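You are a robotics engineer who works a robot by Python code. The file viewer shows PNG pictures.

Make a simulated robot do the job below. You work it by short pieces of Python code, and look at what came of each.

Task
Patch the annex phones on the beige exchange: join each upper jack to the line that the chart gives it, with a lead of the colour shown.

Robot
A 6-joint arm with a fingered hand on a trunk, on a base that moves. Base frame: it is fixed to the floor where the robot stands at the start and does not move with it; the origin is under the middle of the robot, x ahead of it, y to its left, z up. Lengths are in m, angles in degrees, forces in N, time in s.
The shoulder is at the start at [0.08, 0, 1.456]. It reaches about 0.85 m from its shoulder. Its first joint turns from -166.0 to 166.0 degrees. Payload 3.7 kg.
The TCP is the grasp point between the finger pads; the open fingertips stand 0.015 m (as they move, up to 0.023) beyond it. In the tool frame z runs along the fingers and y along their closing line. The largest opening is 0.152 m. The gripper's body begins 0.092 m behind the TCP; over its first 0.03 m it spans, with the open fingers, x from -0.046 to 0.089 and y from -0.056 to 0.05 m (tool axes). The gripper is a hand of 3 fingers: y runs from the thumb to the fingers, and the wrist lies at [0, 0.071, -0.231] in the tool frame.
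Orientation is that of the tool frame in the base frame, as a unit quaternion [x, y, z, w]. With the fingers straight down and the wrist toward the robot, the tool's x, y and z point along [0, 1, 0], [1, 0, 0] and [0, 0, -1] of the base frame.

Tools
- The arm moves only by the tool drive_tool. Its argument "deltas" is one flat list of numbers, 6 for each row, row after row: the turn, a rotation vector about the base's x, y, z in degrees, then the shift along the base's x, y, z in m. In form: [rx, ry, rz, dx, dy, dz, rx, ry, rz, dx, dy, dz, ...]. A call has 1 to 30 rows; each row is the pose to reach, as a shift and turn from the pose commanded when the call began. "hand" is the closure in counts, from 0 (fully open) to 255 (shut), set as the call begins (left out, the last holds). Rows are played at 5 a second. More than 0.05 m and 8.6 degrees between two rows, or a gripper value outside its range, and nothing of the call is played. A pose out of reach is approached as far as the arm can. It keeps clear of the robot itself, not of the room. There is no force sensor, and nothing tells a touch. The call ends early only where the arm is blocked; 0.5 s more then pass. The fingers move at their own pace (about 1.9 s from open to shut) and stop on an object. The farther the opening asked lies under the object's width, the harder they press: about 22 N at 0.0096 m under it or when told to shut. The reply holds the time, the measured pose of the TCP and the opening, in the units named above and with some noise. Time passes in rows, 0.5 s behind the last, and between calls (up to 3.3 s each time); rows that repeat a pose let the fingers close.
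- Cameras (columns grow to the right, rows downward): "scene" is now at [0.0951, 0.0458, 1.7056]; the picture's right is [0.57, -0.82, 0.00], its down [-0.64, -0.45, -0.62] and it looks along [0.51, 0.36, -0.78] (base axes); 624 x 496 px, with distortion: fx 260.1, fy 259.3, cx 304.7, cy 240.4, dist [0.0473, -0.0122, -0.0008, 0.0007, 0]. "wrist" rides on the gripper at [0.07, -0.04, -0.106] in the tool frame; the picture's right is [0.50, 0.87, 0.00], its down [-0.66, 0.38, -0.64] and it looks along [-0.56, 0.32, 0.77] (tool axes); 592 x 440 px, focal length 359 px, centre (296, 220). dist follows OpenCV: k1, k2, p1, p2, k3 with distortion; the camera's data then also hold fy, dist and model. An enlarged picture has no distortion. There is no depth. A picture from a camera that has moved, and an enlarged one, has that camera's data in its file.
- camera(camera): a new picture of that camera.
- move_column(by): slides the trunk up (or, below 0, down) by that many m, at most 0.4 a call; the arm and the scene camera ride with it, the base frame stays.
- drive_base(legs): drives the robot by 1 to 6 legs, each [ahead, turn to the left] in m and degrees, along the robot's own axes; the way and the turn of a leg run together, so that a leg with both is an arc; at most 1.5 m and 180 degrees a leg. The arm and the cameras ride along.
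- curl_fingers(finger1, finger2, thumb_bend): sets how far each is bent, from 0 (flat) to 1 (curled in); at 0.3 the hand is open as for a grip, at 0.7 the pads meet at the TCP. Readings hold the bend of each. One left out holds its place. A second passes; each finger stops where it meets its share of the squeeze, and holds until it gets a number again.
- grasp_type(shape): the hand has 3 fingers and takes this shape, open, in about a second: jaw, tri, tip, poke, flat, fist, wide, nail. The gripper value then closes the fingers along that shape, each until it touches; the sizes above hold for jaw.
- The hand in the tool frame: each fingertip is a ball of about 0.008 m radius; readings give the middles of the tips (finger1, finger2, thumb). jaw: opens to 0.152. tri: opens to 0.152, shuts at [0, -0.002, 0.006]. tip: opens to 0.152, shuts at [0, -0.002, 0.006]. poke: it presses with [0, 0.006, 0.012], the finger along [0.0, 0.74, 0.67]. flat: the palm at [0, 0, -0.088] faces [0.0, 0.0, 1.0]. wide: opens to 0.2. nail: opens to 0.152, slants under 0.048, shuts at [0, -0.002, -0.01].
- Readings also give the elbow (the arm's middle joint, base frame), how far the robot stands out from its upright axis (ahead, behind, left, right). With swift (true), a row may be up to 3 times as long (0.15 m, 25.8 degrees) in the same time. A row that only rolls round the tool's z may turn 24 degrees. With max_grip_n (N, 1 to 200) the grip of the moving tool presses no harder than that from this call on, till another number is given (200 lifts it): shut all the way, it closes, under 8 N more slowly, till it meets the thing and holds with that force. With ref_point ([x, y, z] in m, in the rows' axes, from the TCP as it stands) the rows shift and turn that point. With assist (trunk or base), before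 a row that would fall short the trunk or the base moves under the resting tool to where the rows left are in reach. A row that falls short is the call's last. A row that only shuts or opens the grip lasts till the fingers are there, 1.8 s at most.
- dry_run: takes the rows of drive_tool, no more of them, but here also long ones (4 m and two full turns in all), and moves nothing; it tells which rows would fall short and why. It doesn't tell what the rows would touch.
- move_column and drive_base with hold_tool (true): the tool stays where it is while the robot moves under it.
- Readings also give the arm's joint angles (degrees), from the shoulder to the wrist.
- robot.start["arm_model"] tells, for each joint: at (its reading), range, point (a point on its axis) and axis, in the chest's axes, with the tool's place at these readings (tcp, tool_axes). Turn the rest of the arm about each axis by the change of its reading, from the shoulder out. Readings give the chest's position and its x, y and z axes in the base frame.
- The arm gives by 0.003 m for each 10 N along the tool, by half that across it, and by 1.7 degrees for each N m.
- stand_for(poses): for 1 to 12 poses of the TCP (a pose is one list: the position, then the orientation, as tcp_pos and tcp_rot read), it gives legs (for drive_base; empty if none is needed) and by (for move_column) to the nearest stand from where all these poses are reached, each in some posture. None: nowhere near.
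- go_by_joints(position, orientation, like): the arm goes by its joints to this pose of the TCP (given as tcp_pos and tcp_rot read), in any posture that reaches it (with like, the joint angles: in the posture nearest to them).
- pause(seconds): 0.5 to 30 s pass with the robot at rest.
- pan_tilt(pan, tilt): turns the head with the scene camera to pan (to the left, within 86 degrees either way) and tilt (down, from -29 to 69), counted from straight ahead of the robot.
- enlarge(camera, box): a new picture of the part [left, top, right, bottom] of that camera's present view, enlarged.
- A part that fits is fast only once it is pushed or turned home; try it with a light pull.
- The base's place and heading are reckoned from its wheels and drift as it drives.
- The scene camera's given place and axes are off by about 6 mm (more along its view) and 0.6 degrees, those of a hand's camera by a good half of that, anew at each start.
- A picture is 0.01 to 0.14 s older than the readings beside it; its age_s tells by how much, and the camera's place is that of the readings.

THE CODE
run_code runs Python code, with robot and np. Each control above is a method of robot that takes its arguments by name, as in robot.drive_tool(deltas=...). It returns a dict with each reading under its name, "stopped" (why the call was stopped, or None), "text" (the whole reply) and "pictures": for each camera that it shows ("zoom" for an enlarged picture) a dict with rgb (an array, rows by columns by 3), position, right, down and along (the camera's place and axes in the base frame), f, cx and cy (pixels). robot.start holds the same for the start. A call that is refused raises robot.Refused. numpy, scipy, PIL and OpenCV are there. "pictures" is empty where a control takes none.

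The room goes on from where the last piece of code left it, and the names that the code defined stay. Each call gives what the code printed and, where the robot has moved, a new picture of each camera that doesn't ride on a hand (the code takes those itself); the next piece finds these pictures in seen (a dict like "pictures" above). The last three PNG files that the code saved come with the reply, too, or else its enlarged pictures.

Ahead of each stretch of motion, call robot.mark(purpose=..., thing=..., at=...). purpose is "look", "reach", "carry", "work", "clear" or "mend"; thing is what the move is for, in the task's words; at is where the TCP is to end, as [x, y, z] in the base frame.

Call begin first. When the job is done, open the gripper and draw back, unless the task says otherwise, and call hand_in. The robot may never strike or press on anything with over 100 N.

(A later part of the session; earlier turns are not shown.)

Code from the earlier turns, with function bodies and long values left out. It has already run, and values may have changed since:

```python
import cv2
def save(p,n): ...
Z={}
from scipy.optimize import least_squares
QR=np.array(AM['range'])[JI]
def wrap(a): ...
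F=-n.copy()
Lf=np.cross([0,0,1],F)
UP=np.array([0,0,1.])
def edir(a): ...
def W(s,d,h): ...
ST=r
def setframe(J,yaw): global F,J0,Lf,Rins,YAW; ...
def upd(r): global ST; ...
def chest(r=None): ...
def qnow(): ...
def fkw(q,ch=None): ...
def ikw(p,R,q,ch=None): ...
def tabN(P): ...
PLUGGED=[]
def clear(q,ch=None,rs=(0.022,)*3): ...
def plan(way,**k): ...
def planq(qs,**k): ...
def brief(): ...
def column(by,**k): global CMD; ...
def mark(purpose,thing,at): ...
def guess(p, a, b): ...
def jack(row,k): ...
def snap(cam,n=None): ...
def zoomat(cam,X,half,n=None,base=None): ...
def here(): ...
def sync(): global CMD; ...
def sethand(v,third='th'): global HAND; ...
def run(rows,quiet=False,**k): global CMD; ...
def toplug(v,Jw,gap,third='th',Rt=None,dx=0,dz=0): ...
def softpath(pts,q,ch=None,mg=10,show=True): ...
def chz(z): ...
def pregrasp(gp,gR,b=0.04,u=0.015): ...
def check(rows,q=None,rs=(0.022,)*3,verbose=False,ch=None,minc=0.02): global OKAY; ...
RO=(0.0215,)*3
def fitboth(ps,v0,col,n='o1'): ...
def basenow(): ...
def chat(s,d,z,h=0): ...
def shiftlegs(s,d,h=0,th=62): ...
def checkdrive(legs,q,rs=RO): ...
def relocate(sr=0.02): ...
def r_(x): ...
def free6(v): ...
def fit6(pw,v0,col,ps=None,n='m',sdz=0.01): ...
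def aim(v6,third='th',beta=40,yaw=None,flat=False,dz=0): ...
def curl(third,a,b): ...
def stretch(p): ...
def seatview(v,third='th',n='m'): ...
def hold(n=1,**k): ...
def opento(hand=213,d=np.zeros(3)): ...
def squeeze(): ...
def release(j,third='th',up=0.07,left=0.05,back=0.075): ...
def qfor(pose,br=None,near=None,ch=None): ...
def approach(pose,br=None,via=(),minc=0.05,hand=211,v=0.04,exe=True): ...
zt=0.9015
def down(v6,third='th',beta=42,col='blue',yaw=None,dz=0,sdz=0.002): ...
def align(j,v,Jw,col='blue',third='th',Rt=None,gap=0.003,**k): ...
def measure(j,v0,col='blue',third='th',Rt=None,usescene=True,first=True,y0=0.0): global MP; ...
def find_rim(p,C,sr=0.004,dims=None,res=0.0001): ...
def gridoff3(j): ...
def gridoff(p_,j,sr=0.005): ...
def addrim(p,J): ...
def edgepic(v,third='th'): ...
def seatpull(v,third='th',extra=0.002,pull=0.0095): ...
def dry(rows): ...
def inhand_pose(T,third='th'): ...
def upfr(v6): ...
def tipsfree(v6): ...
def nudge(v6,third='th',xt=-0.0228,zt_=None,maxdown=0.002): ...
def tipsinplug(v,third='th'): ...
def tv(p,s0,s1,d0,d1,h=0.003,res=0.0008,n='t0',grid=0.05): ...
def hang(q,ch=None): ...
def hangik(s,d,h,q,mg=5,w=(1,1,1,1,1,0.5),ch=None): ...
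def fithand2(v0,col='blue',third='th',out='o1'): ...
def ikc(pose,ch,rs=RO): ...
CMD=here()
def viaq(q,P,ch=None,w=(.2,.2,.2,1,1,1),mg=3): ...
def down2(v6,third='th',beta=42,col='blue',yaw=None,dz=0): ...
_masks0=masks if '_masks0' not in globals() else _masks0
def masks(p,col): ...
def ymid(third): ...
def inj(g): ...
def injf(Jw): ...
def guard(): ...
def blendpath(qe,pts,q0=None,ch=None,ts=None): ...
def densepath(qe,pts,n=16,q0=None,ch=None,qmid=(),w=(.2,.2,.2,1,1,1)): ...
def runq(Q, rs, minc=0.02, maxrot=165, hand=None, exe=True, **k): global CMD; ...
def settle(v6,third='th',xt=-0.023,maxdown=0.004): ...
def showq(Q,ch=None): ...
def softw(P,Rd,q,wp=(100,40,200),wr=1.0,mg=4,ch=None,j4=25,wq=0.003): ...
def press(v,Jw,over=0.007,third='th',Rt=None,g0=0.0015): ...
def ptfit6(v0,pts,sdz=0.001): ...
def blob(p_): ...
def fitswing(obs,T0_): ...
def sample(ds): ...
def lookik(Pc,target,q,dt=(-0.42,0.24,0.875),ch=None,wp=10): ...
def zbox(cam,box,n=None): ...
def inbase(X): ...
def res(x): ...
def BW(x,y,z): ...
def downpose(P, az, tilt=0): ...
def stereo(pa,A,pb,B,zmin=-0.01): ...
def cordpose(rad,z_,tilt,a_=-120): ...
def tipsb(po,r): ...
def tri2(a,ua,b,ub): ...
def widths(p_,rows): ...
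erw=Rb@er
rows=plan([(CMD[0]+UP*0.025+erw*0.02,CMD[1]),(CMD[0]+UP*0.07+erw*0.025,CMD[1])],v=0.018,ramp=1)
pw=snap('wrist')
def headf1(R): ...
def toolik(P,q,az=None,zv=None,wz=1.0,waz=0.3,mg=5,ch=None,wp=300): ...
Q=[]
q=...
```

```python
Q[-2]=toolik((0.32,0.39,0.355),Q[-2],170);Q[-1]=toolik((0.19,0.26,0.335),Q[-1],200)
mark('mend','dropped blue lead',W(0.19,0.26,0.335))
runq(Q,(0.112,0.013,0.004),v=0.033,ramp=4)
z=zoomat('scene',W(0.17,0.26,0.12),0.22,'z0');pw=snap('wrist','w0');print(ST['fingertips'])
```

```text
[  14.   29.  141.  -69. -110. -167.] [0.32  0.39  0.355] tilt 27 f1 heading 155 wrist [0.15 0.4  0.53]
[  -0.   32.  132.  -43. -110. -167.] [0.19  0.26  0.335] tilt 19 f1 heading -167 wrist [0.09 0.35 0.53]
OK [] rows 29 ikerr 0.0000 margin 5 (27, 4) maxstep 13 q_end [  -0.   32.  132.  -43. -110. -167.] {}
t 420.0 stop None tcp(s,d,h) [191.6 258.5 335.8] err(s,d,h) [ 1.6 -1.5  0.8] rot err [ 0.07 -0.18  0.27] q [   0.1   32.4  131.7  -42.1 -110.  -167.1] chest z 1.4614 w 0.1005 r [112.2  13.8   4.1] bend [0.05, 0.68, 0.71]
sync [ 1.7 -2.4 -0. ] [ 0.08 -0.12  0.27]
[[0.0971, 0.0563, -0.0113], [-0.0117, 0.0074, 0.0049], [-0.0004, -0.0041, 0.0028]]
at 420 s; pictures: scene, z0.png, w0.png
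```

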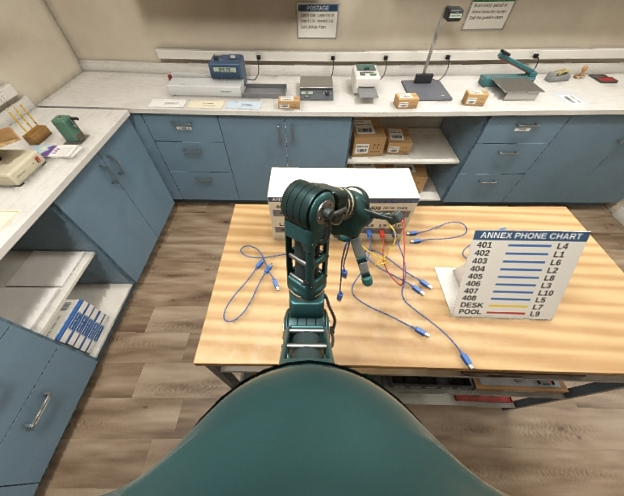

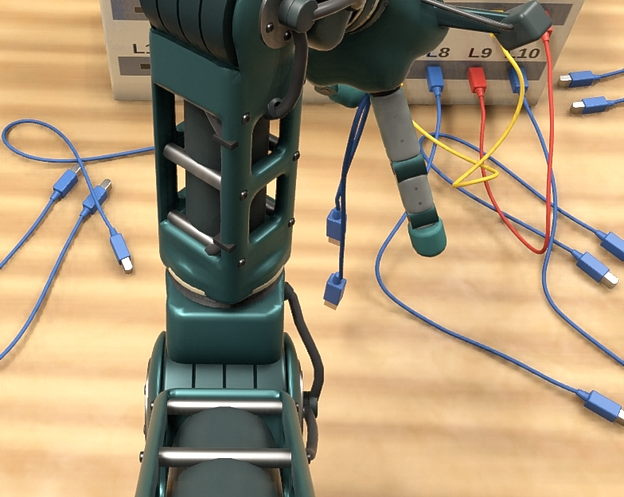

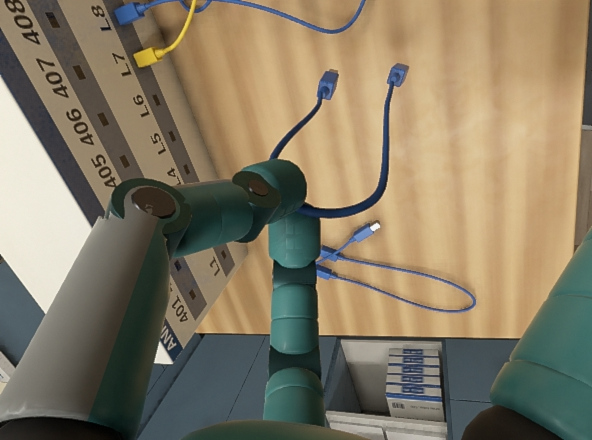

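```python
for ua,ub in (((329,80),(334,228)),((399,72),(334,293))):
    X,e=tri2(Z['w0'],ua,Z['z0'],ub);print(tabN(X).round(3),round(e,3))
q=qnow();Q=[]
for P,az in (((0.19,0.258,0.28),197),((0.15,0.272,0.215),200),((0.085,0.298,0.14),203),((0.02,0.325,0.07),205),((-0.02,0.34,0.028),205)):
    q=toolik(P,q,az);Q.append(q)
mark('mend','dropped blue lead',W(-0.02,0.34,0.028))
runq(Q,(0.112,0.013,0.004),minc=0.005,v=0.025,ramp=3)
z=zoomat('scene',W(0.1,0.3,0.0),0.2,'z0');pw=snap('wrist','w0')
```

```text
[0.198 0.215 0.075] 0.009
[0.192 0.284 0.08 ] 0.004
[   7.   29.  126.  -23. -110. -167.] [0.19  0.258 0.28 ] tilt 8 f1 heading -157 wrist [0.13 0.34 0.5 ]
[   3.   22.  121.  -23. -108. -158.] [0.15  0.272 0.215] tilt 0 f1 heading -159 wrist [0.11 0.33 0.45]
[  -8.   10.  119.  -26.  -98. -148.] [0.085 0.298 0.14 ] tilt 0 f1 heading -156 wrist [0.04 0.35 0.37]
[ -20.    3.  112.  -31.  -89. -134.] [0.02  0.325 0.07 ] tilt 0 f1 heading -153 wrist [-0.02  0.38  0.3 ]
[ -28.    2.  104.  -34.  -85. -122.] [-0.02   0.34   0.028] tilt 0 f1 heading -153 wrist [-0.06  0.4   0.26]
OK [] rows 20 ikerr 0.0000 margin 5 (3, 4) maxstep 7 q_end [ -28.    2.  104.  -34.  -85. -122.] {'table': (0.013, 'tip', 19)}
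t 424.9 stop None tcp(s,d,h) [-20.  342.5  28. ] err(s,d,h) [-0.   2.5 -0. ] rot err [-0.01  0.03 -0.01] q [ -28.3    1.9  104.4  -34.4  -85.6 -122.1] chest z 1.4614 w 0.1005 r [112.2  13.8   4.1] bend [0.05, 0.68, 0.71]
sync [-0.5  3.2 -0. ] [-0.03  0.06  0.07]
at 425 s; pictures: scene, z0.png, w0.png
```

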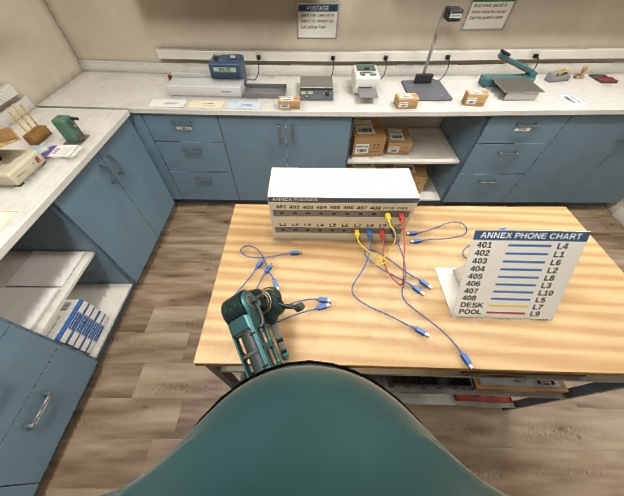

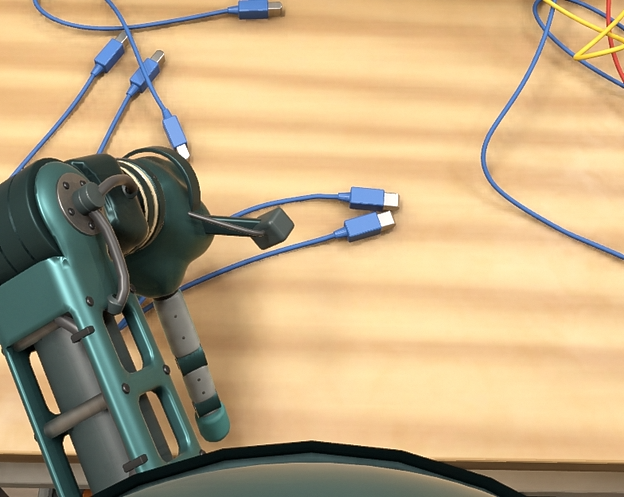

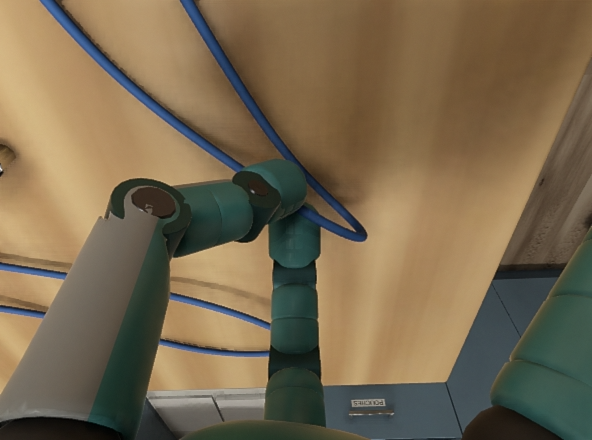

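```python
q=qnow();Q=[]
for P,az in (((0.03,0.32,0.10),205),((0.11,0.29,0.21),200),((0.17,0.29,0.29),195),((0.24,0.33,0.30),188),((0.283,0.358,0.295),184)):
    q=toolik(P,q,az);Q.append(q)
mark('mend','dropped blue lead',W(0.095,0.375,0.028))
runq(Q,(0.112,0.013,0.004),minc=0.005,v=0.028,ramp=4)
z=zoomat('scene',W(0.27,0.35,0.08),0.16,'z0');pw=snap('wrist','w0')
```

```text
[ -19.    6.  116.  -32.  -95. -135.] [0.03 0.32 0.1 ] tilt 0 f1 heading -157 wrist [-0.01  0.38  0.33]
[  -4.   19.  125.  -29. -110. -154.] [0.11 0.29 0.21] tilt 1 f1 heading -161 wrist [0.06 0.35 0.44]
[   1.   23.  138.  -32. -110. -167.] [0.17 0.29 0.29] tilt 15 f1 heading -158 wrist [0.09 0.39 0.5 ]
[   8.   22.  142.  -42. -110. -167.] [0.24 0.33 0.3 ] tilt 18 f1 heading -175 wrist [0.12 0.41 0.5 ]
[  16.   21.  142.  -43. -110. -167.] [0.283 0.358 0.295] tilt 18 f1 heading 177 wrist [0.16 0.42 0.49]
OK [] rows 21 ikerr 0.0000 margin 5 (15, 4) maxstep 4 q_end [  16.   21.  142.  -43. -110. -167.] {'table': (0.016, 'tip', 0)}
t 429.5 stop None tcp(s,d,h) [282.3 354.7 294.8] err(s,d,h) [-0.7 -3.3 -0.2] rot err [-0.29  0.16 -0.27] q [  14.8   21.1  141.4  -43.7 -109.8 -166.8] chest z 1.4614 w 0.1 r [112.2  13.8   4.1] bend [0.05, 0.68, 0.71]
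sync [-1.5 -3.6 -0.7] [-0.24 -0.03 -0.23]
at 430 s; pictures: scene, z0.png, w0.png
```

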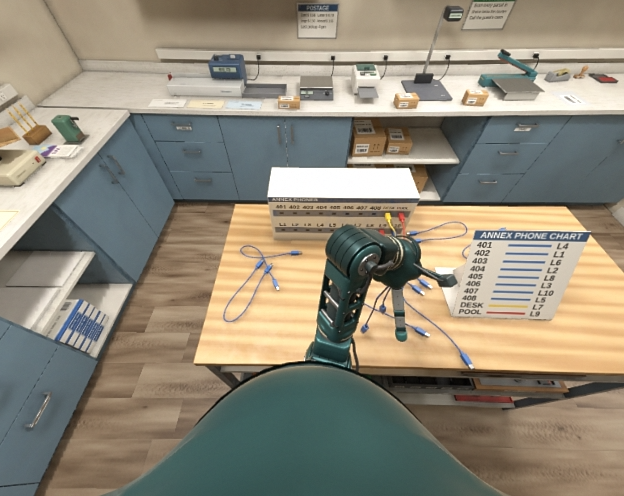

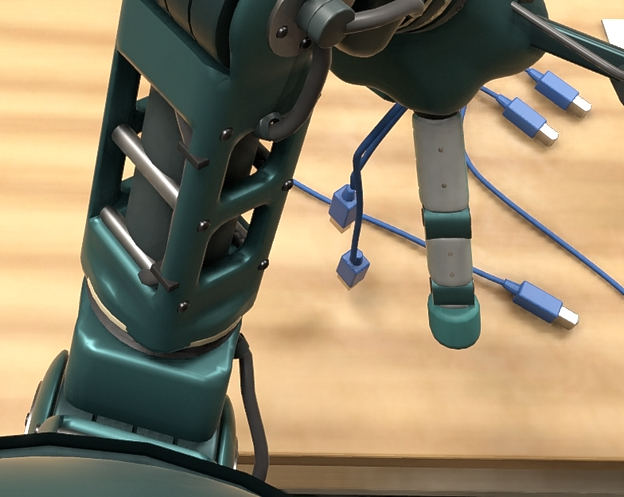

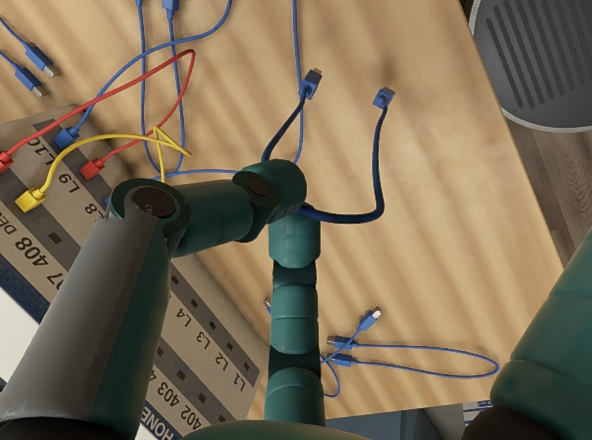

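```python
q=qnow();Q=[]
for P,az in (((0.266,0.362,0.275),184),((0.24,0.364,0.235),184),((0.195,0.367,0.175),185),((0.14,0.37,0.10),186),((0.10,0.372,0.028),186)):
    q=toolik(P,q,az);Q.append(q)
runq(Q,(0.112,0.013,0.004),minc=0.005,v=0.024,ramp=3)
z=zoomat('scene',W(0.2,0.35,0.0),0.16,'z0');pw=snap('wrist','w0')
```

```text
[  14.   18.  142.  -41. -110. -167.] [0.266 0.362 0.275] tilt 15 f1 heading -179 wrist [0.15 0.42 0.48]
[  19.   13.  142.  -22. -110. -166.] [0.24  0.364 0.235] tilt 7 f1 heading -168 wrist [0.17 0.43 0.46]
[  11.    7.  134.  -27. -107. -154.] [0.195 0.367 0.175] tilt 0 f1 heading -173 wrist [0.14 0.41 0.41]
[  -0.   -2.  125.  -31.  -96. -138.] [0.14 0.37 0.1 ] tilt 0 f1 heading -172 wrist [0.09 0.41 0.33]
[  -9.   -6.  113.  -34.  -86. -122.] [0.1   0.372 0.028] tilt 0 f1 heading -172 wrist [0.05 0.41 0.26]
OK [] rows 17 ikerr 0.0000 margin 5 (2, 4) maxstep 10 q_end [  -9.   -6.  113.  -34.  -86. -122.] {'table': (0.013, 'tip', 16)}
t 436.8 stop None tcp(s,d,h) [ 99.7 374.3  28.7] err(s,d,h) [-0.3  2.3  0.7] rot err [ 0.3  -0.04  0.18] q [  -9.3   -6.3  113.6  -34.   -86.3 -122.8] chest z 1.4614 w 0.1 r [112.2  13.8   4.1] bend [0.05, 0.68, 0.71]
sync [-0.2  2.2  0.5] [ 0.17 -0.08  0.28]
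at 437 s; pictures: scene, z0.png, w0.png
```

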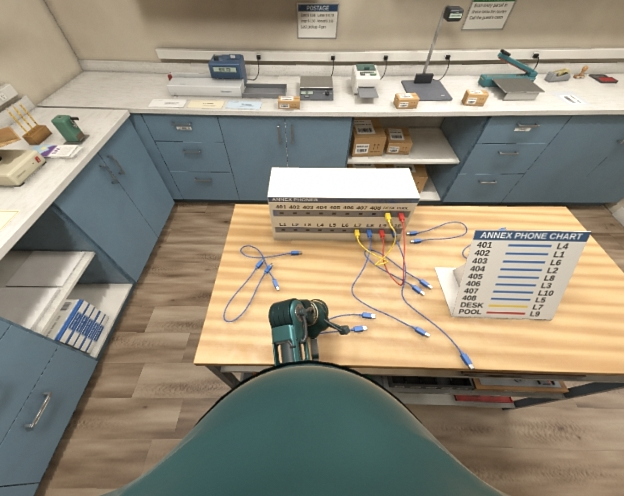

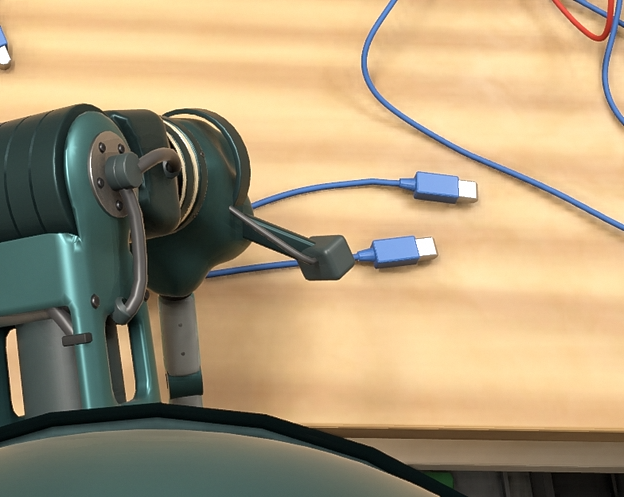

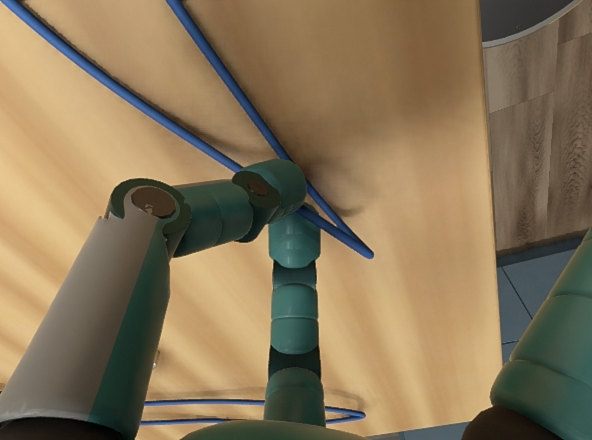

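```python
mark('clear','blue lead for L6',CMD[0]+UP*0.07)
upd(robot.grasp_type(shape='jaw'));brief()
z=zoomat('scene',W(0.265,0.33,0.0),0.035,'z1');zp=Z['z0']
z2=zoomat('scene',W(0.2,0.35,0.0),0.16,'z0')
a=fitboth([z],guess(zp,(400,183),(478,191)),'blue','o1')
```

```text
t 437.7 stop None tcp(s,d,h) [ 99.8 374.3  28.9] err(s,d,h) [-0.   0.1  0.4] rot err [ 0.12  0.04 -0.1 ] q [  -9.2   -6.3  113.7  -33.9  -86.3 -122.9] chest z 1.4614 w 0.1415 r [85.4 81.1 82.4] bend [0.29, 0.31, 0.33]
edge [273.4 311.4] yaw -90.8 rms 0.454
flat [273.2 310.1] yaw -87.9 rms 0.461
at 438 s; pictures: scene, z1.png, z0.png, o1.png
```

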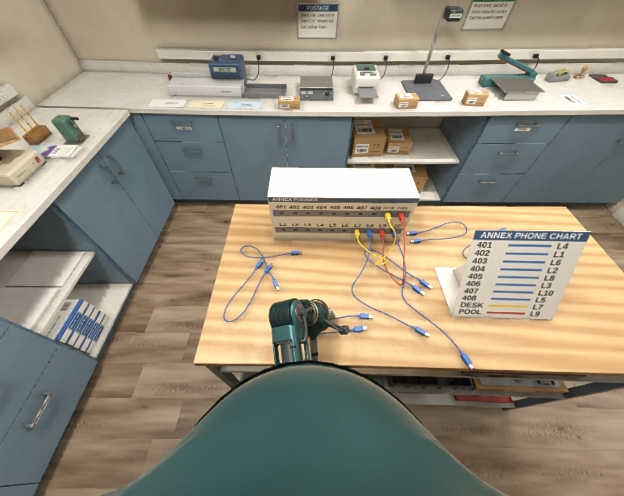

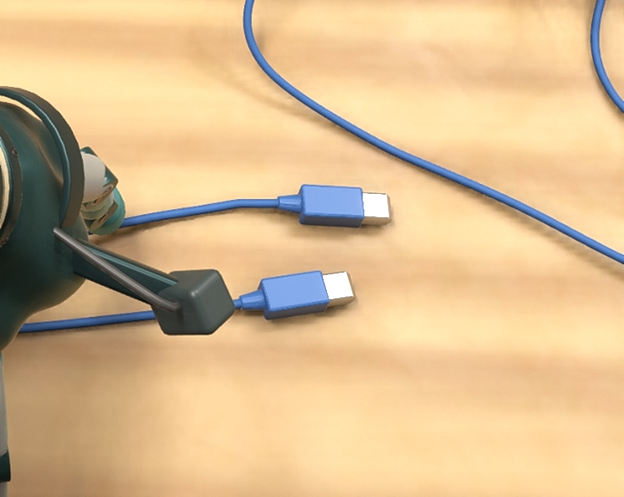

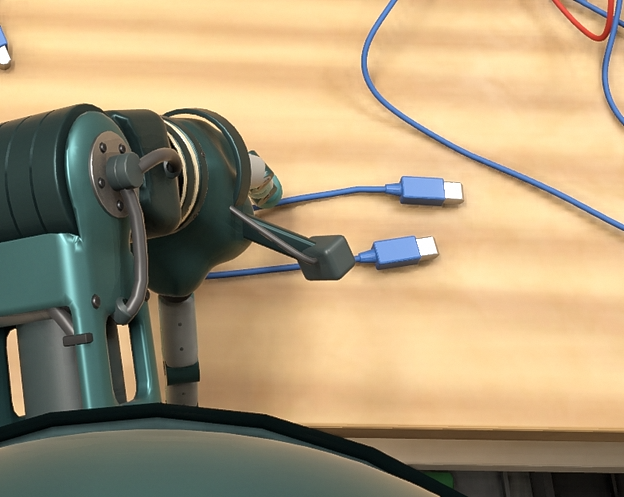

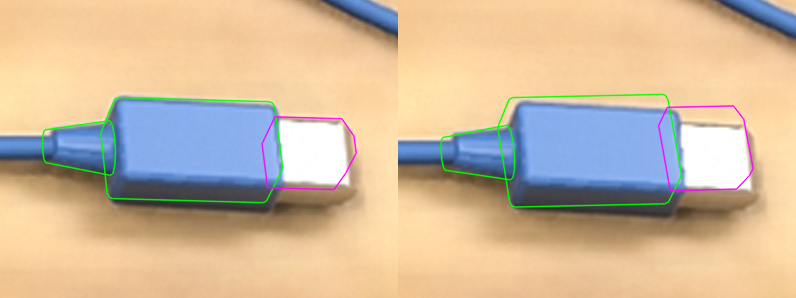

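```python
guard();FLAT=True;third='th'
v6=np.r_[W(0.273,0.3125,0.00625),YAW-91,0,-90];gp,gR=aim(v6,third,42,yaw=YAW-88);pg=pregrasp(gp,gR,0.008,0.02)
zc=1.38;dz=zc-chest()[0][2];qp=qfor(pg,-1,ch=chz(zc));print(qp.round(0),ikc((gp,gR),chz(zc)),ikc(toplug(np.array([0,0,0,5,0,0.]),jack(0,6),-0.02),chz(zc)))
q0=qnow();q1,_=ikw(CMD[0]+UP*0.035,CMD[1],q0)
Q=[q1,viaq(q1+(qp-q1)*0.25,W(0.13,0.36,0.11)),viaq(q1+(qp-q1)*0.65,W(0.2,0.33,0.13)),qp]
rows=planq(Q,v=0.035,w=8,ramp=2);check(rows,rs=(0.06,)*3,minc=0.005);assert OKAY and dry(rows)
mark('reach','blue lead for L6',gp);run(rows[:4],quiet=True) if False else None
runq(Q[:1],(0.084,)*3,minc=0.005,v=0.025,ramp=1);runq(Q[1:],(0.06,)*3,minc=0.005,hand=211,v=0.035)
column(dz);sync()
pz=zoomat('wrist',v6[:3],0.04,'w1');vs=fitboth([pz],np.r_[v6[:2],v6[3]],'blue');z2=zoomat('scene',W(0.18,0.33,0.0),0.16,'z0')
```

```text
[ -7.   9.  88. -89. -96. -97.] [[-6, 10, 83, -88, -94, -92]] [[18, 28, 61, 110, -20, 70], [18, 28, 61, -70, 20, -110]]
OK [] rows 12 ikerr 0.0000 margin 19 (11, 4) maxstep 8 q_end [ -7.   9.  88. -89. -96. -97.] {'table': (0.021, 'tip', 0)}
OK [] rows 3 ikerr 0.0000 margin 23 (2, 4) maxstep 3 q_end [  -9.   -5.  120.  -34.  -92. -127.] {'table': (0.022, 'tip', 0)}
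t 438.9 stop None tcp(s,d,h) [102.  372.2  65.5] err(s,d,h) [ 2.2 -2.   2. ] rot err [ 0.17 -0.07 -0.1 ] q [  -8.8   -4.6  119.8  -33.8  -92.6 -127.5] chest z 1.4614 w 0.1516 r [83.8 82.8 84.1] bend [0.3, 0.3, 0.3]
sync [ 1.9 -2.1  1.2] [ 0.01 -0.09 -0.09]
OK [] rows 10 ikerr 0.0000 margin 19 (9, 4) maxstep 9 q_end [ -7.   9.  88. -89. -96. -97.] {'table': (0.055, 'tip', 0)}
t 441.4 stop None tcp(s,d,h) [259.3 313.9 130.4] err(s,d,h) [-1.1  1.3  3. ] rot err [ 0.23  0.01 -0.27] q [ -7.6   9.5  89.1 -88.7 -96.3 -98.4] chest z 1.4614 w 0.0312 r [21.3 21.8 25.5] bend [0.63, 0.63, 0.61]
sync [-1.9  1.4  2.5] [ 0.17  0.05 -0.32]
t 442.9 stop None tcp(s,d,h) [257.5 313.   48.7] err(s,d,h) [-1.  -1.  -0.8] rot err [0.2  0.07 0.01] q [ -7.6   9.4  88.6 -88.6 -96.2 -97.8] chest z 1.3809 w 0.0255 r [21.3 20.6 20.6] bend [0.63, 0.63, 0.63]
sync [-0.6  0.3 -1.4] [0.12 0.01 0.01]
edge [270.3 314.1] yaw -92.7 rms 0.334
flat [271.3 313.8] yaw -93.3 rms 0.311
at 443 s; pictures: scene, w1.png, o1.png, z0.png
```

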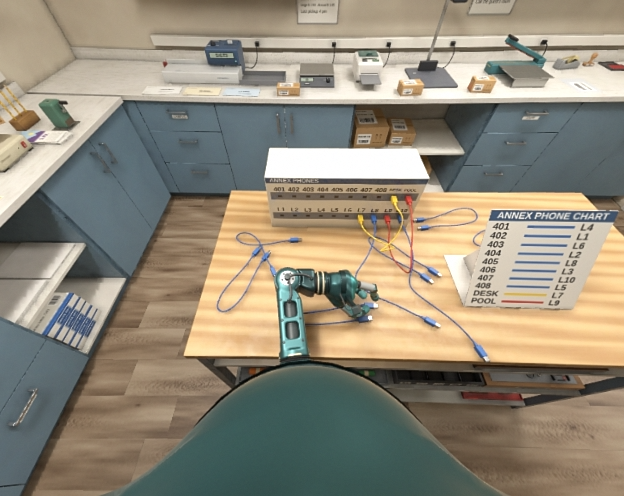

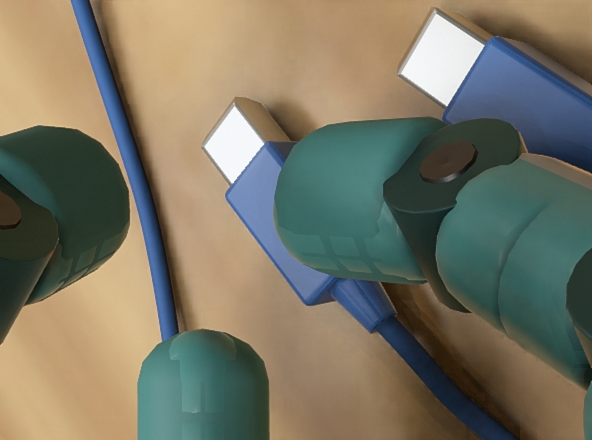

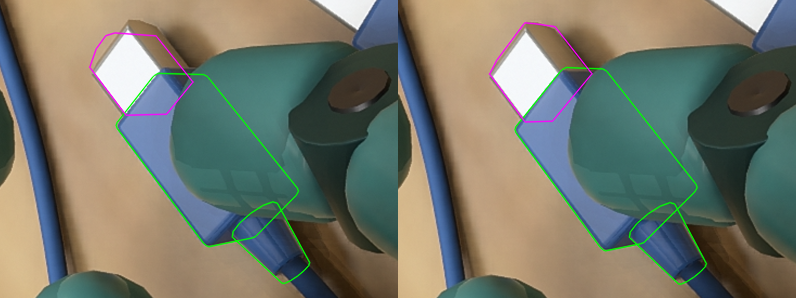

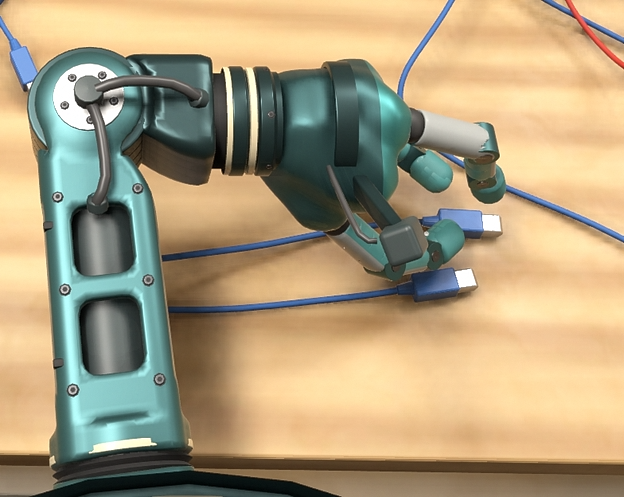

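```python
z2=Z['z0'];v0=guess(z2,(398,290),(477,280));print(tabN(np.r_[v0[:2],zt]),wrap(v0[2]-YAW))
v6=np.r_[v0[:2],zt+0.00625,v0[2],0,-90];gp,gR=aim(v6,third,42);pg=pregrasp(gp,gR,0.004,0.016)
mark('reach','blue lead for L6',gp)
rows=plan([pg],v=0.02,ramp=1.5);check(rows,rs=RO,minc=0.01);assert OKAY and dry(rows);run(rows);sync()
pz=zoomat('wrist',v6[:3],0.04,'w1');vs=fitboth([pz],v0,'blue')
```

```text
[0.2526 0.3537 0.    ] -81.85653872958241
OK [] rows 4 ikerr 0.0000 margin 19 (0, 4) maxstep 4 q_end [-12.  -1.  99. -89. -94. -98.] {'table': (0.018, 'tip', 3)}
t 444.0 stop None tcp(s,d,h) [243.8 354.8  40.3] err(s,d,h) [ 0.7 -0.3  1. ] rot err [-0.07 -0.18  0.34] q [-11.9  -1.4  99.6 -88.6 -93.6 -98. ] chest z 1.3809 w 0.0256 r [21.3 20.6 20.6] bend [0.63, 0.63, 0.63]
sync [ 0.4 -0.4 -0.3] [-0.1  -0.02  0.51]
edge [249.  355.2] yaw -80.9 rms 0.368
flat [249.8 354.8] yaw -81.5 rms 0.321
at 444 s; pictures: scene, w1.png, o1.png
```

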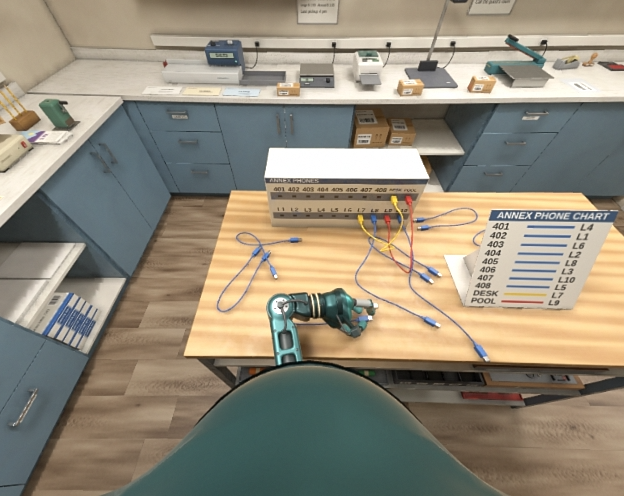

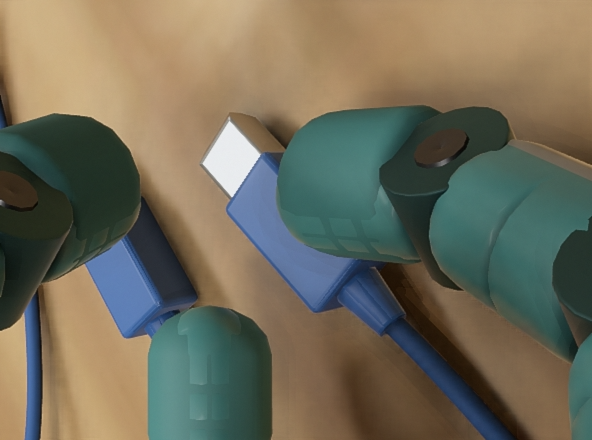

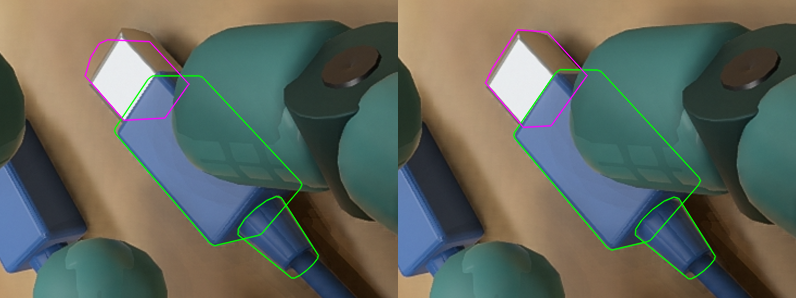

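```python
v6=np.r_[vs[1][:2],zt+0.00625,vs[1][2],0,-90]
v6=down2(v6,third,42,'blue',dz=-0.0005)
```

```text
OK [] rows 4 ikerr 0.0000 margin 21 (3, 4) maxstep 1 q_end [-12.  -1.  96. -88. -94. -94.] {'table': (-0.001, 'tip', 3)}
t 445.1 stop None tcp(s,d,h) [242.7 356.1  20.6] err(s,d,h) [-0.6  0.4  0.5] rot err [-0.07 -0.18 -0.01] q [-12.1  -1.6  95.4 -88.4 -93.8 -93.6] chest z 1.3809 w 0.0256 r [21.3 20.6 20.6] bend [0.63, 0.63, 0.63]
centre [251.4 349.2   1.2] yaw -77.5 pitch -1.7 roll -62.4 rms 0.442
lowest body, nose mm -7.8 -4.5
tips [[-28.0, -18.0, 16.2], [-24.9, 14.2, -0.0], [-5.1, 7.7, 28.7]] h [np.float64(6.7), np.float64(7.4), np.float64(30.5)]
at 445 s; pictures: scene, m.png
```

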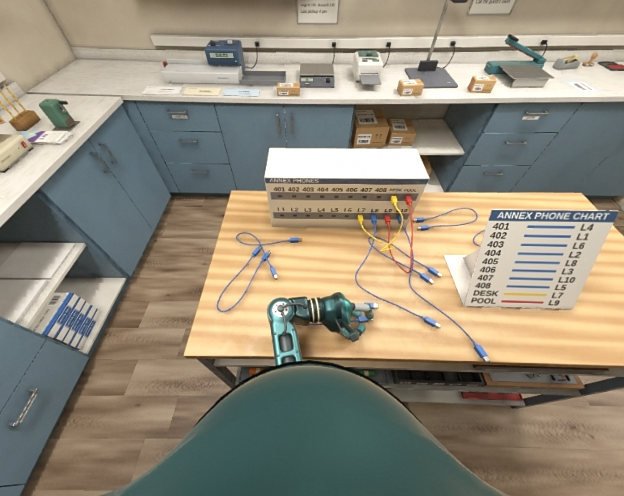

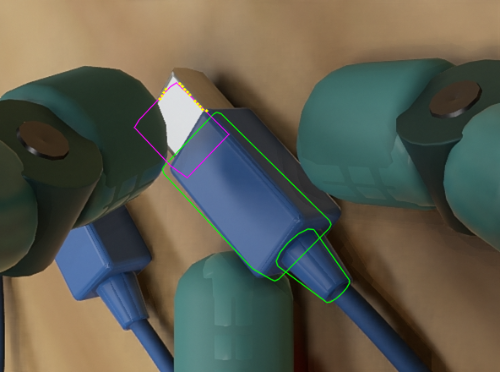

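```python
_masks1=masks
def masks(p,col):
    if col!='blueT': return _masks1(p,col)
    m,fing=_masks0(p,'blue');im=cv2.GaussianBlur(p['rgb'].astype('f4'),(0,0),0.8)+1;R_,G_,B_=im[...,0],im[...,1],im[...,2];sg=lambda x:1/(1+np.exp(-np.clip(x,-30,30)))
    return np.maximum(m,sg(((B_-R_)/(B_+R_)+0.06)/0.02)*sg((150-G_)/8)),fing
v6=np.r_[vs[1][:2],zt+0.00625,vs[1][2],0,-90]
pw=zoomat('wrist',v6[:3],0.032);v6=fit6(pw,v6,'blueT',sdz=0.001);tipsfree(v6)
```

```text
centre [249.9 353.6   4.6] yaw -81.5 pitch -0.6 roll -88.0 rms 0.207
lowest body, nose mm -2.0 0.7
tips [[-24.4, -20.1, 2.9], [-23.8, 16.0, 2.3], [-3.1, -0.9, 25.8]] h [np.float64(6.7), np.float64(7.4), np.float64(30.5)]
at 445 s; pictures: m.png
```

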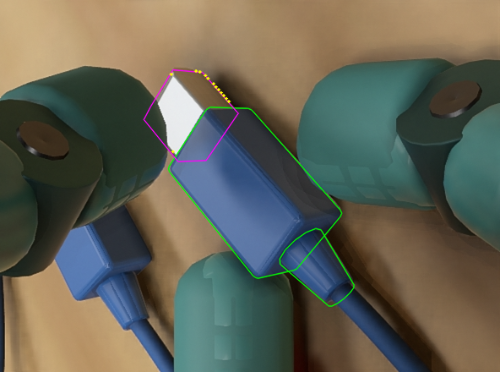

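```python
settle(v6,third,xt=-0.0232)
vh=fithand2(np.array([0,ymid(third),0,-2,0,0]),'blueT',third)
sethand(vh,third);j=(0,6);pre=toplug(np.r_[vh[:3],vh[3]+4,vh[4:]],jack(*j),0.011);sethand(vh,third);qe=qfor(pre,1)
Q=softpath([(0.262,0.345,0.05,-78,90,0),(0.235,0.27,0.125,-55,90,0),(0.215,0.17,0.14,-30,90,0)],qnow(),mg=5)
Q+=[viaq(Q[-1]+(qe-Q[-1])*0.68,pre[0]-F*0.045+UP*0.03+Lf*0.005),qe];showq(Q[-2:]);runq(Q,(0.014,0.014,0.001),exe=False,v=0.033)
```

```text
settle [ 0.9  2.1 -2.2]
tips [[-23.1, -14.4, 6.2], [-21.9, 11.7, 4.5], [-15.0, 0.2, 18.9]] h [np.float64(10.2), np.float64(9.5), np.float64(23.5)]
t 448.2 stop None tcp(s,d,h) [243.5 353.7  18.3] err(s,d,h) [-0.3  0.2  0.4] rot err [-0.13 -0.14  0.11] q [-12.   -1.1  94.5 -88.3 -93.7 -93.2] chest z 1.3809 w 0.0195 r [15.7 13.   0.3] bend [0.68, 0.68, 0.73]
[[0.0129, 0.0089, 0.0036], [-0.011, 0.007, 0.0026], [-0.0003, 0.0, -0.0027]]
in hand [ 1.2 -0.2  1.3] [-0.5 -0.2 -0.4] rms 0.21
tips in plug frame [[-24.7, -12.7, 2.7], [-24.4, 11.2, 5.0], [-23.8, 0.4, 13.6]]
[262. 345.  50.] q [ -13.   -3.  105.  -90.  -91. -101.] dev 0 wrist [0.02 0.4  0.16]
[235. 270. 125.] q [ -11.   -2.  121.  -79.  -70. -120.] dev 1 wrist [0.03 0.41 0.23]
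[215. 170. 140.] q [   0.    3.  118.  -50.  -43. -138.] dev 2 wrist [0.09 0.38 0.24]
[  13.   11.   89.  -76.   -0. -106.] plug [0.23  0.069 0.096] yaw -13 pitch -10 zup -0.04 wrist [0.17 0.32 0.16]
[ 20.  22.  71. -88.  20. -91.] plug [0.229 0.024 0.064] yaw -0 pitch -4 zup 0.00 wrist [0.23 0.27 0.15]
OK [] rows 17 ikerr 0.0000 margin 22 (0, 4) maxstep 11 q_end [ 20.  22.  71. -88.  20. -91.] {'table': (0.008, 'tip', 0), 'exch': (0.032, 'tip', 16), 'plugs': (0.015, 'fing', 16)}
single
at 448 s; pictures: scene, o1.png
```

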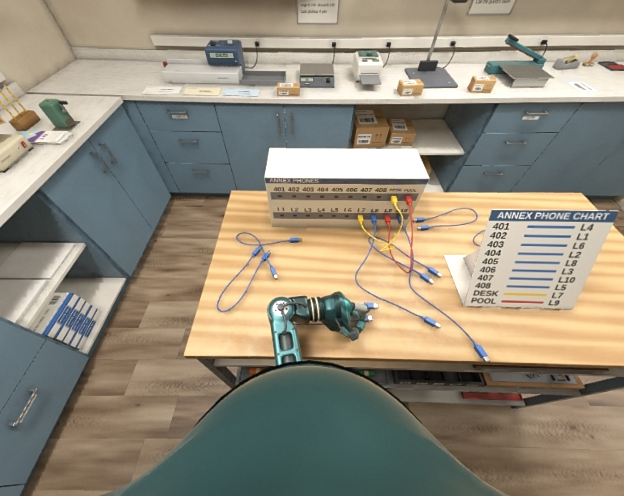

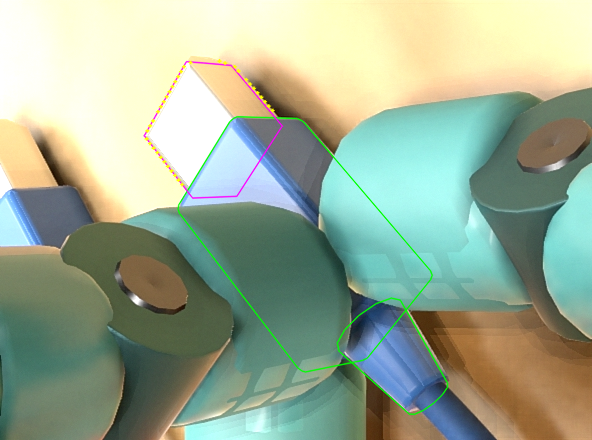

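```python
RS=(0.015,0.013,0.001);mark('carry','blue lead to L6',pre[0])
runq(Q,RS,minc=0.005,v=0.033)
vh,Jw,T=measure(j,np.r_[vh[:3],vh[3]+4,vh[4:]],'blue',third,usescene=False);tipsinplug(vh,third)
z=zoomat('scene',W(0.2,0.22,0.0),0.22,'z0')
```

```text
OK [] rows 17 ikerr 0.0000 margin 22 (0, 4) maxstep 11 q_end [ 20.  22.  71. -88.  20. -91.] {'table': (0.007, 'tip', 0), 'exch': (0.032, 'tip', 16), 'plugs': (0.014, 'fing', 16)}
t 452.3 stop None tcp(s,d,h) [230.6  47.2  75.6] err(s,d,h) [1.4 0.4 1.4] rot err [-0.11 -0.12 -0.42] q [ 19.7  21.6  71.5 -88.   19.3 -90.6] chest z 1.3809 w 0.0209 r [15.7 13.   0.2] bend [0.68, 0.68, 0.68]
sync [0.1 0.3 0.7] [-0.13 -0.07 -0.52]
grid [((0, 3), 0.36, [-0.5, 0.1]), ((0, 6), 0.48, [-0.4, 0.3])] offset(right,nearer,up) [-0.4  0.   0.3]
inhand [ 1.9 -0.   1. ] [-1.2  0.   0.2] rms 0.21 nE [27]
tip-jack (right,gap,up) [ 0.5 10.5  3.2] rot(F,up,left) [ 0.4 -0.3 -4.8]
tips in plug frame [[-25.5, -12.9, 3.2], [-25.0, 11.1, 5.2], [-25.5, -0.1, 15.1]]
at 452 s; pictures: scene, m.png, z0.png
```

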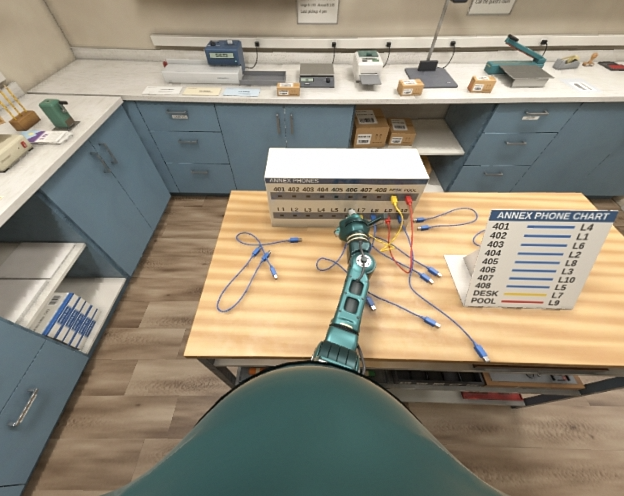

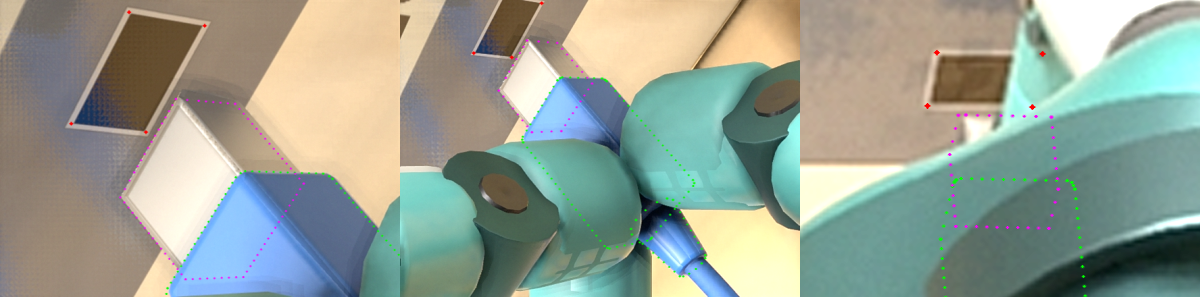

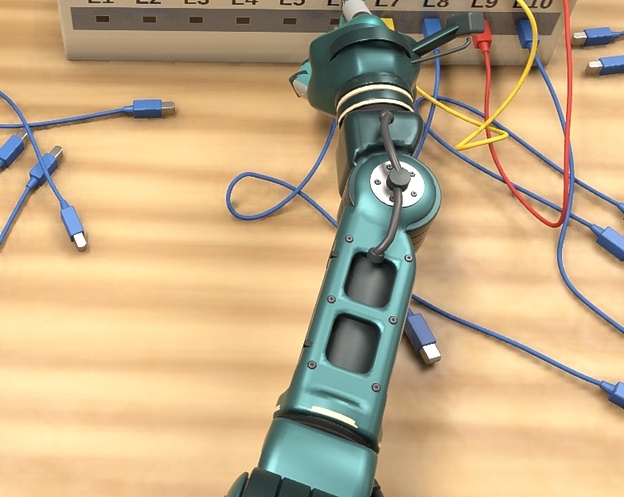

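```python
def align2(j,v,Jw,col,third,gap=0.0035,Rt=None,**k):
    rows=plan([toplug(v,Jw,gap,third,Rt)],v=0.005,w=3.5,ramp=1.5);check(rows,rs=RS,minc=0.0);assert OKAY and dry(rows)
    mark('work','plug into jack '+(('L%d'%j[1]) if j[0]==0 else '40%d'%j[1]),toplug(v,Jw,-0.0133,third,Rt)[0]);run(rows,quiet=True);sync()
    o=measure(j,v,col,third,Rt,first=False,**k);tipsinplug(o[0],third);return o
vh,Jw,T=align2(j,vh,Jw,'blue',third,usescene=False)
```

```text
OK [] rows 4 ikerr 0.0000 margin 35 (3, 4) maxstep 8 q_end [  19.   24.   71. -109.   20.  -70.] {'table': (0.056, 'tip', 0), 'exch': (0.024, 'fing', 3), 'plugs': (0.011, 'fing', 2)}
sync [ 0.8  0.5 -1.1] [0.17 0.06 0.19]
grid [((0, 3), 0.25, [0.2, -0.8]), ((0, 4), 0.19, [0.2, -0.6]), ((0, 6), 0.29, [0.8, -0.5])] offset(right,nearer,up) [ 1.1  0.4 -0.1]
inhand [ 1.9 -0.1  1. ] [-1.3 -0.   0. ] rms 0.22 nE [33]
tip-jack (right,gap,up) [-0.8  3.6 -0.7] rot(F,up,left) [ 0.   0.2 -0.1]
tips in plug frame [[-25.5, -12.8, 3.1], [-25.0, 11.1, 5.2], [-25.5, -0.1, 15.1]]
at 453 s; pictures: scene, m.png
```

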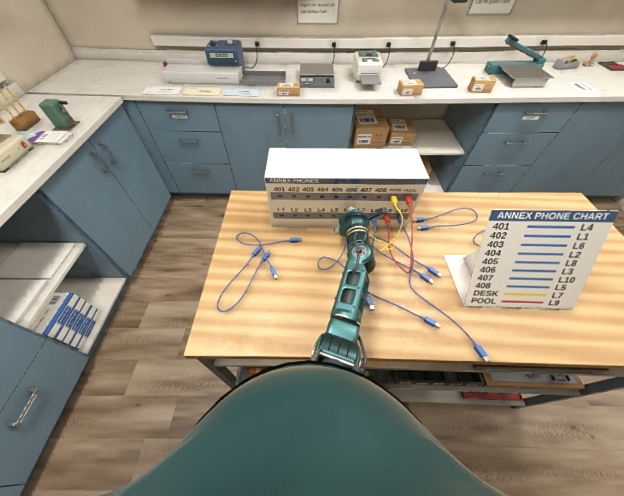

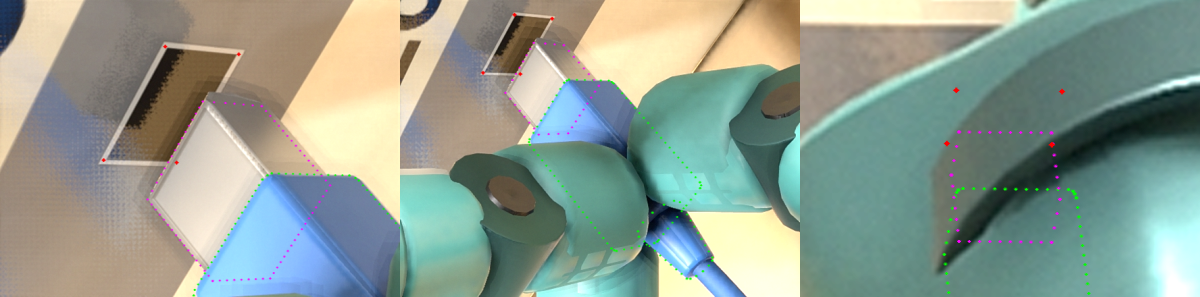

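```python
press(vh,Jw,0.0075,third)
```

```text
OK [] rows 8 ikerr 0.0000 margin 35 (0, 4) maxstep 2 q_end [  18.   29.   63. -101.   18.  -79.] {'table': (0.056, 'tip', 0), 'exch': (-0.0, 'fing', 7), 'plugs': (0.0, 'fing', 4)}
t 455.2 stop None tcp(s,d,h) [229.4  20.9  74.7] err(s,d,h) [-1.   5.7  0.4] rot err [0.02 0.07 0.12] q [  18.3   28.4   64.  -101.8   18.8  -78. ] chest z 1.3823 w 0.0212 r [14.3 13.   0.2] bend [0.68, 0.68, 0.68]
body front (if unslipped) depth -1.2 lag [-1.2  5.9  0.8] tips [[0.0122, 0.0074, 0.0035], [-0.011, 0.007, 0.0026], [0.0002, -0.0001, -0.0043]]
at 455 s; pictures: scene, m.png
```

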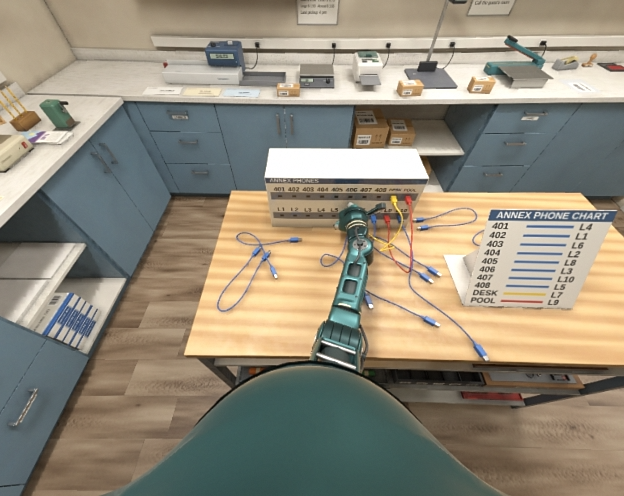

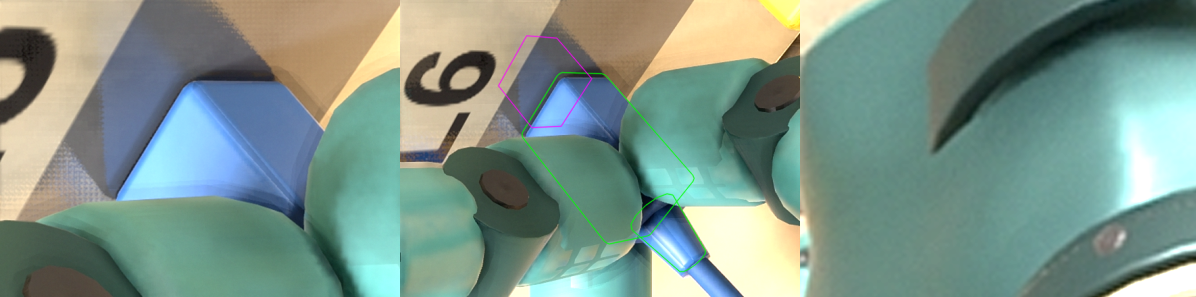

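```python
seatpull(vh,third,extra=0,pull=0.0088);brief()
```

```text
lags [-1.2  5.9  0.8] [-1.2  5.9  0.8] [-2.1 -0.9 -0.5] [[0.0122, 0.0074, 0.0035], [-0.011, 0.007, 0.0026], [0.0002, -0.0001, -0.0043]]
t 456.1 stop None tcp(s,d,h) [229.1  22.1  74.7] err(s,d,h) [-1.3 -1.9  0.4] rot err [ 0.1  -0.    0.15] q [  18.5   27.4   65.9 -103.2   19.1  -76.5] chest z 1.3829 w 0.0208 r [14.3 13.   0.2] bend [0.68, 0.68, 0.68]
at 456 s; pictures: scene, m.png
```

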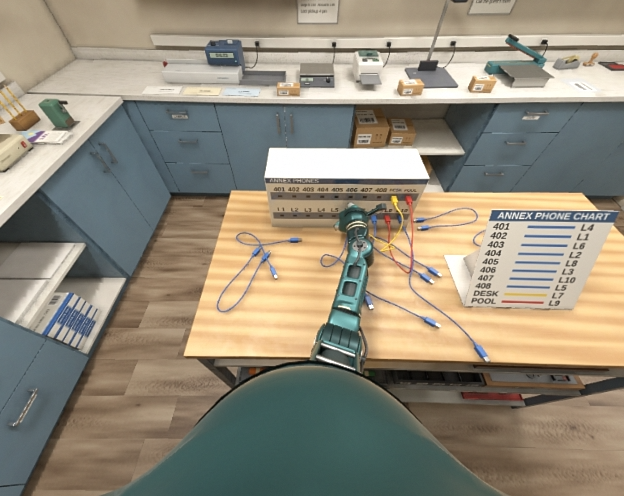

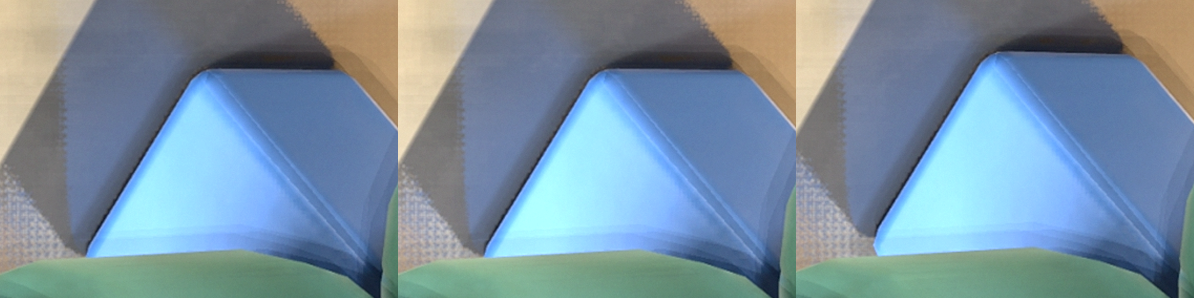

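```python
def letgo(j,third,back=0.0025):
    run([(CMD[0]+F*back,CMD[1])],quiet=True)
    k=dict(finger1=0.642,finger2=0.642,thumb_bend=0.635);k[{'th':'thumb_bend','f1':'finger1','f2':'finger2'}[third]]=0.69 if third!='th' else 0.675
    mark('clear','plug in jack '+(('L%d'%j[1]) if j[0]==0 else '40%d'%j[1]),CMD[0]-CMD[1][:,2]*0.06)
    upd(robot.curl_fingers(**k));brief();PLUGGED.append(j)
letgo(j,third);tipsinplug(vh,third)
zz=CMD[1][:,2].copy();q1,_=ikw(CMD[0]-zz*0.02+UP*0.012,CMD[1],qnow());q2,_=ikw(CMD[0]-zz*0.05+UP*0.05+Lf*0.01,CMD[1],q1)
runq([q1,q2],(0.02,0.02,0.012),minc=-0.004,v=0.03)
z=zoomat('scene',W(0.0,0.13,0.0),0.13,'z0');z1=zoomat('scene',W(0.06,0.08,0.0),0.03,'z1');z2=zoomat('scene',W(-0.01,0.2,0.0),0.03,'z2')
```

```text
t 457.8 stop None tcp(s,d,h) [227.7  22.8  75.8] err(s,d,h) [-2.6  1.3  1.5] rot err [ 0.1  -0.    0.15] q [  18.3   27.7   65.5 -103.    18.9  -76.7] chest z 1.3821 w 0.015 r [20.7 21.9 12.4] bend [0.64, 0.64, 0.67]
tips in plug frame [[-27.7, -17.6, 2.6], [-27.6, 19.3, 2.8], [-9.7, -0.3, 17.6]]
OK [] rows 6 ikerr 0.0000 margin 21 (5, 3) maxstep 11 q_end [  19.   22.   92. -143.   32.  -33.] {'table': (0.058, 'tip', 0), 'exch': (0.004, 'fing', 0), 'plugs': (-0.001, 'tip', 0)}
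t 459.3 stop None tcp(s,d,h) [219.4  59.6 160.2] err(s,d,h) [-0.9  0.5  2.9] rot err [ 0.1  -0.    0.15] q [  18.7   22.3   93.  -142.7   32.1  -33.2] chest z 1.3821 w 0.0137 r [19.6 20.2 14.4] bend [0.64, 0.64, 0.67]
sync [-0.6  0.7  1.8] [ 0.1  -0.04  0.18]
at 459 s; pictures: scene, z0.png, z1.png, z2.png
```

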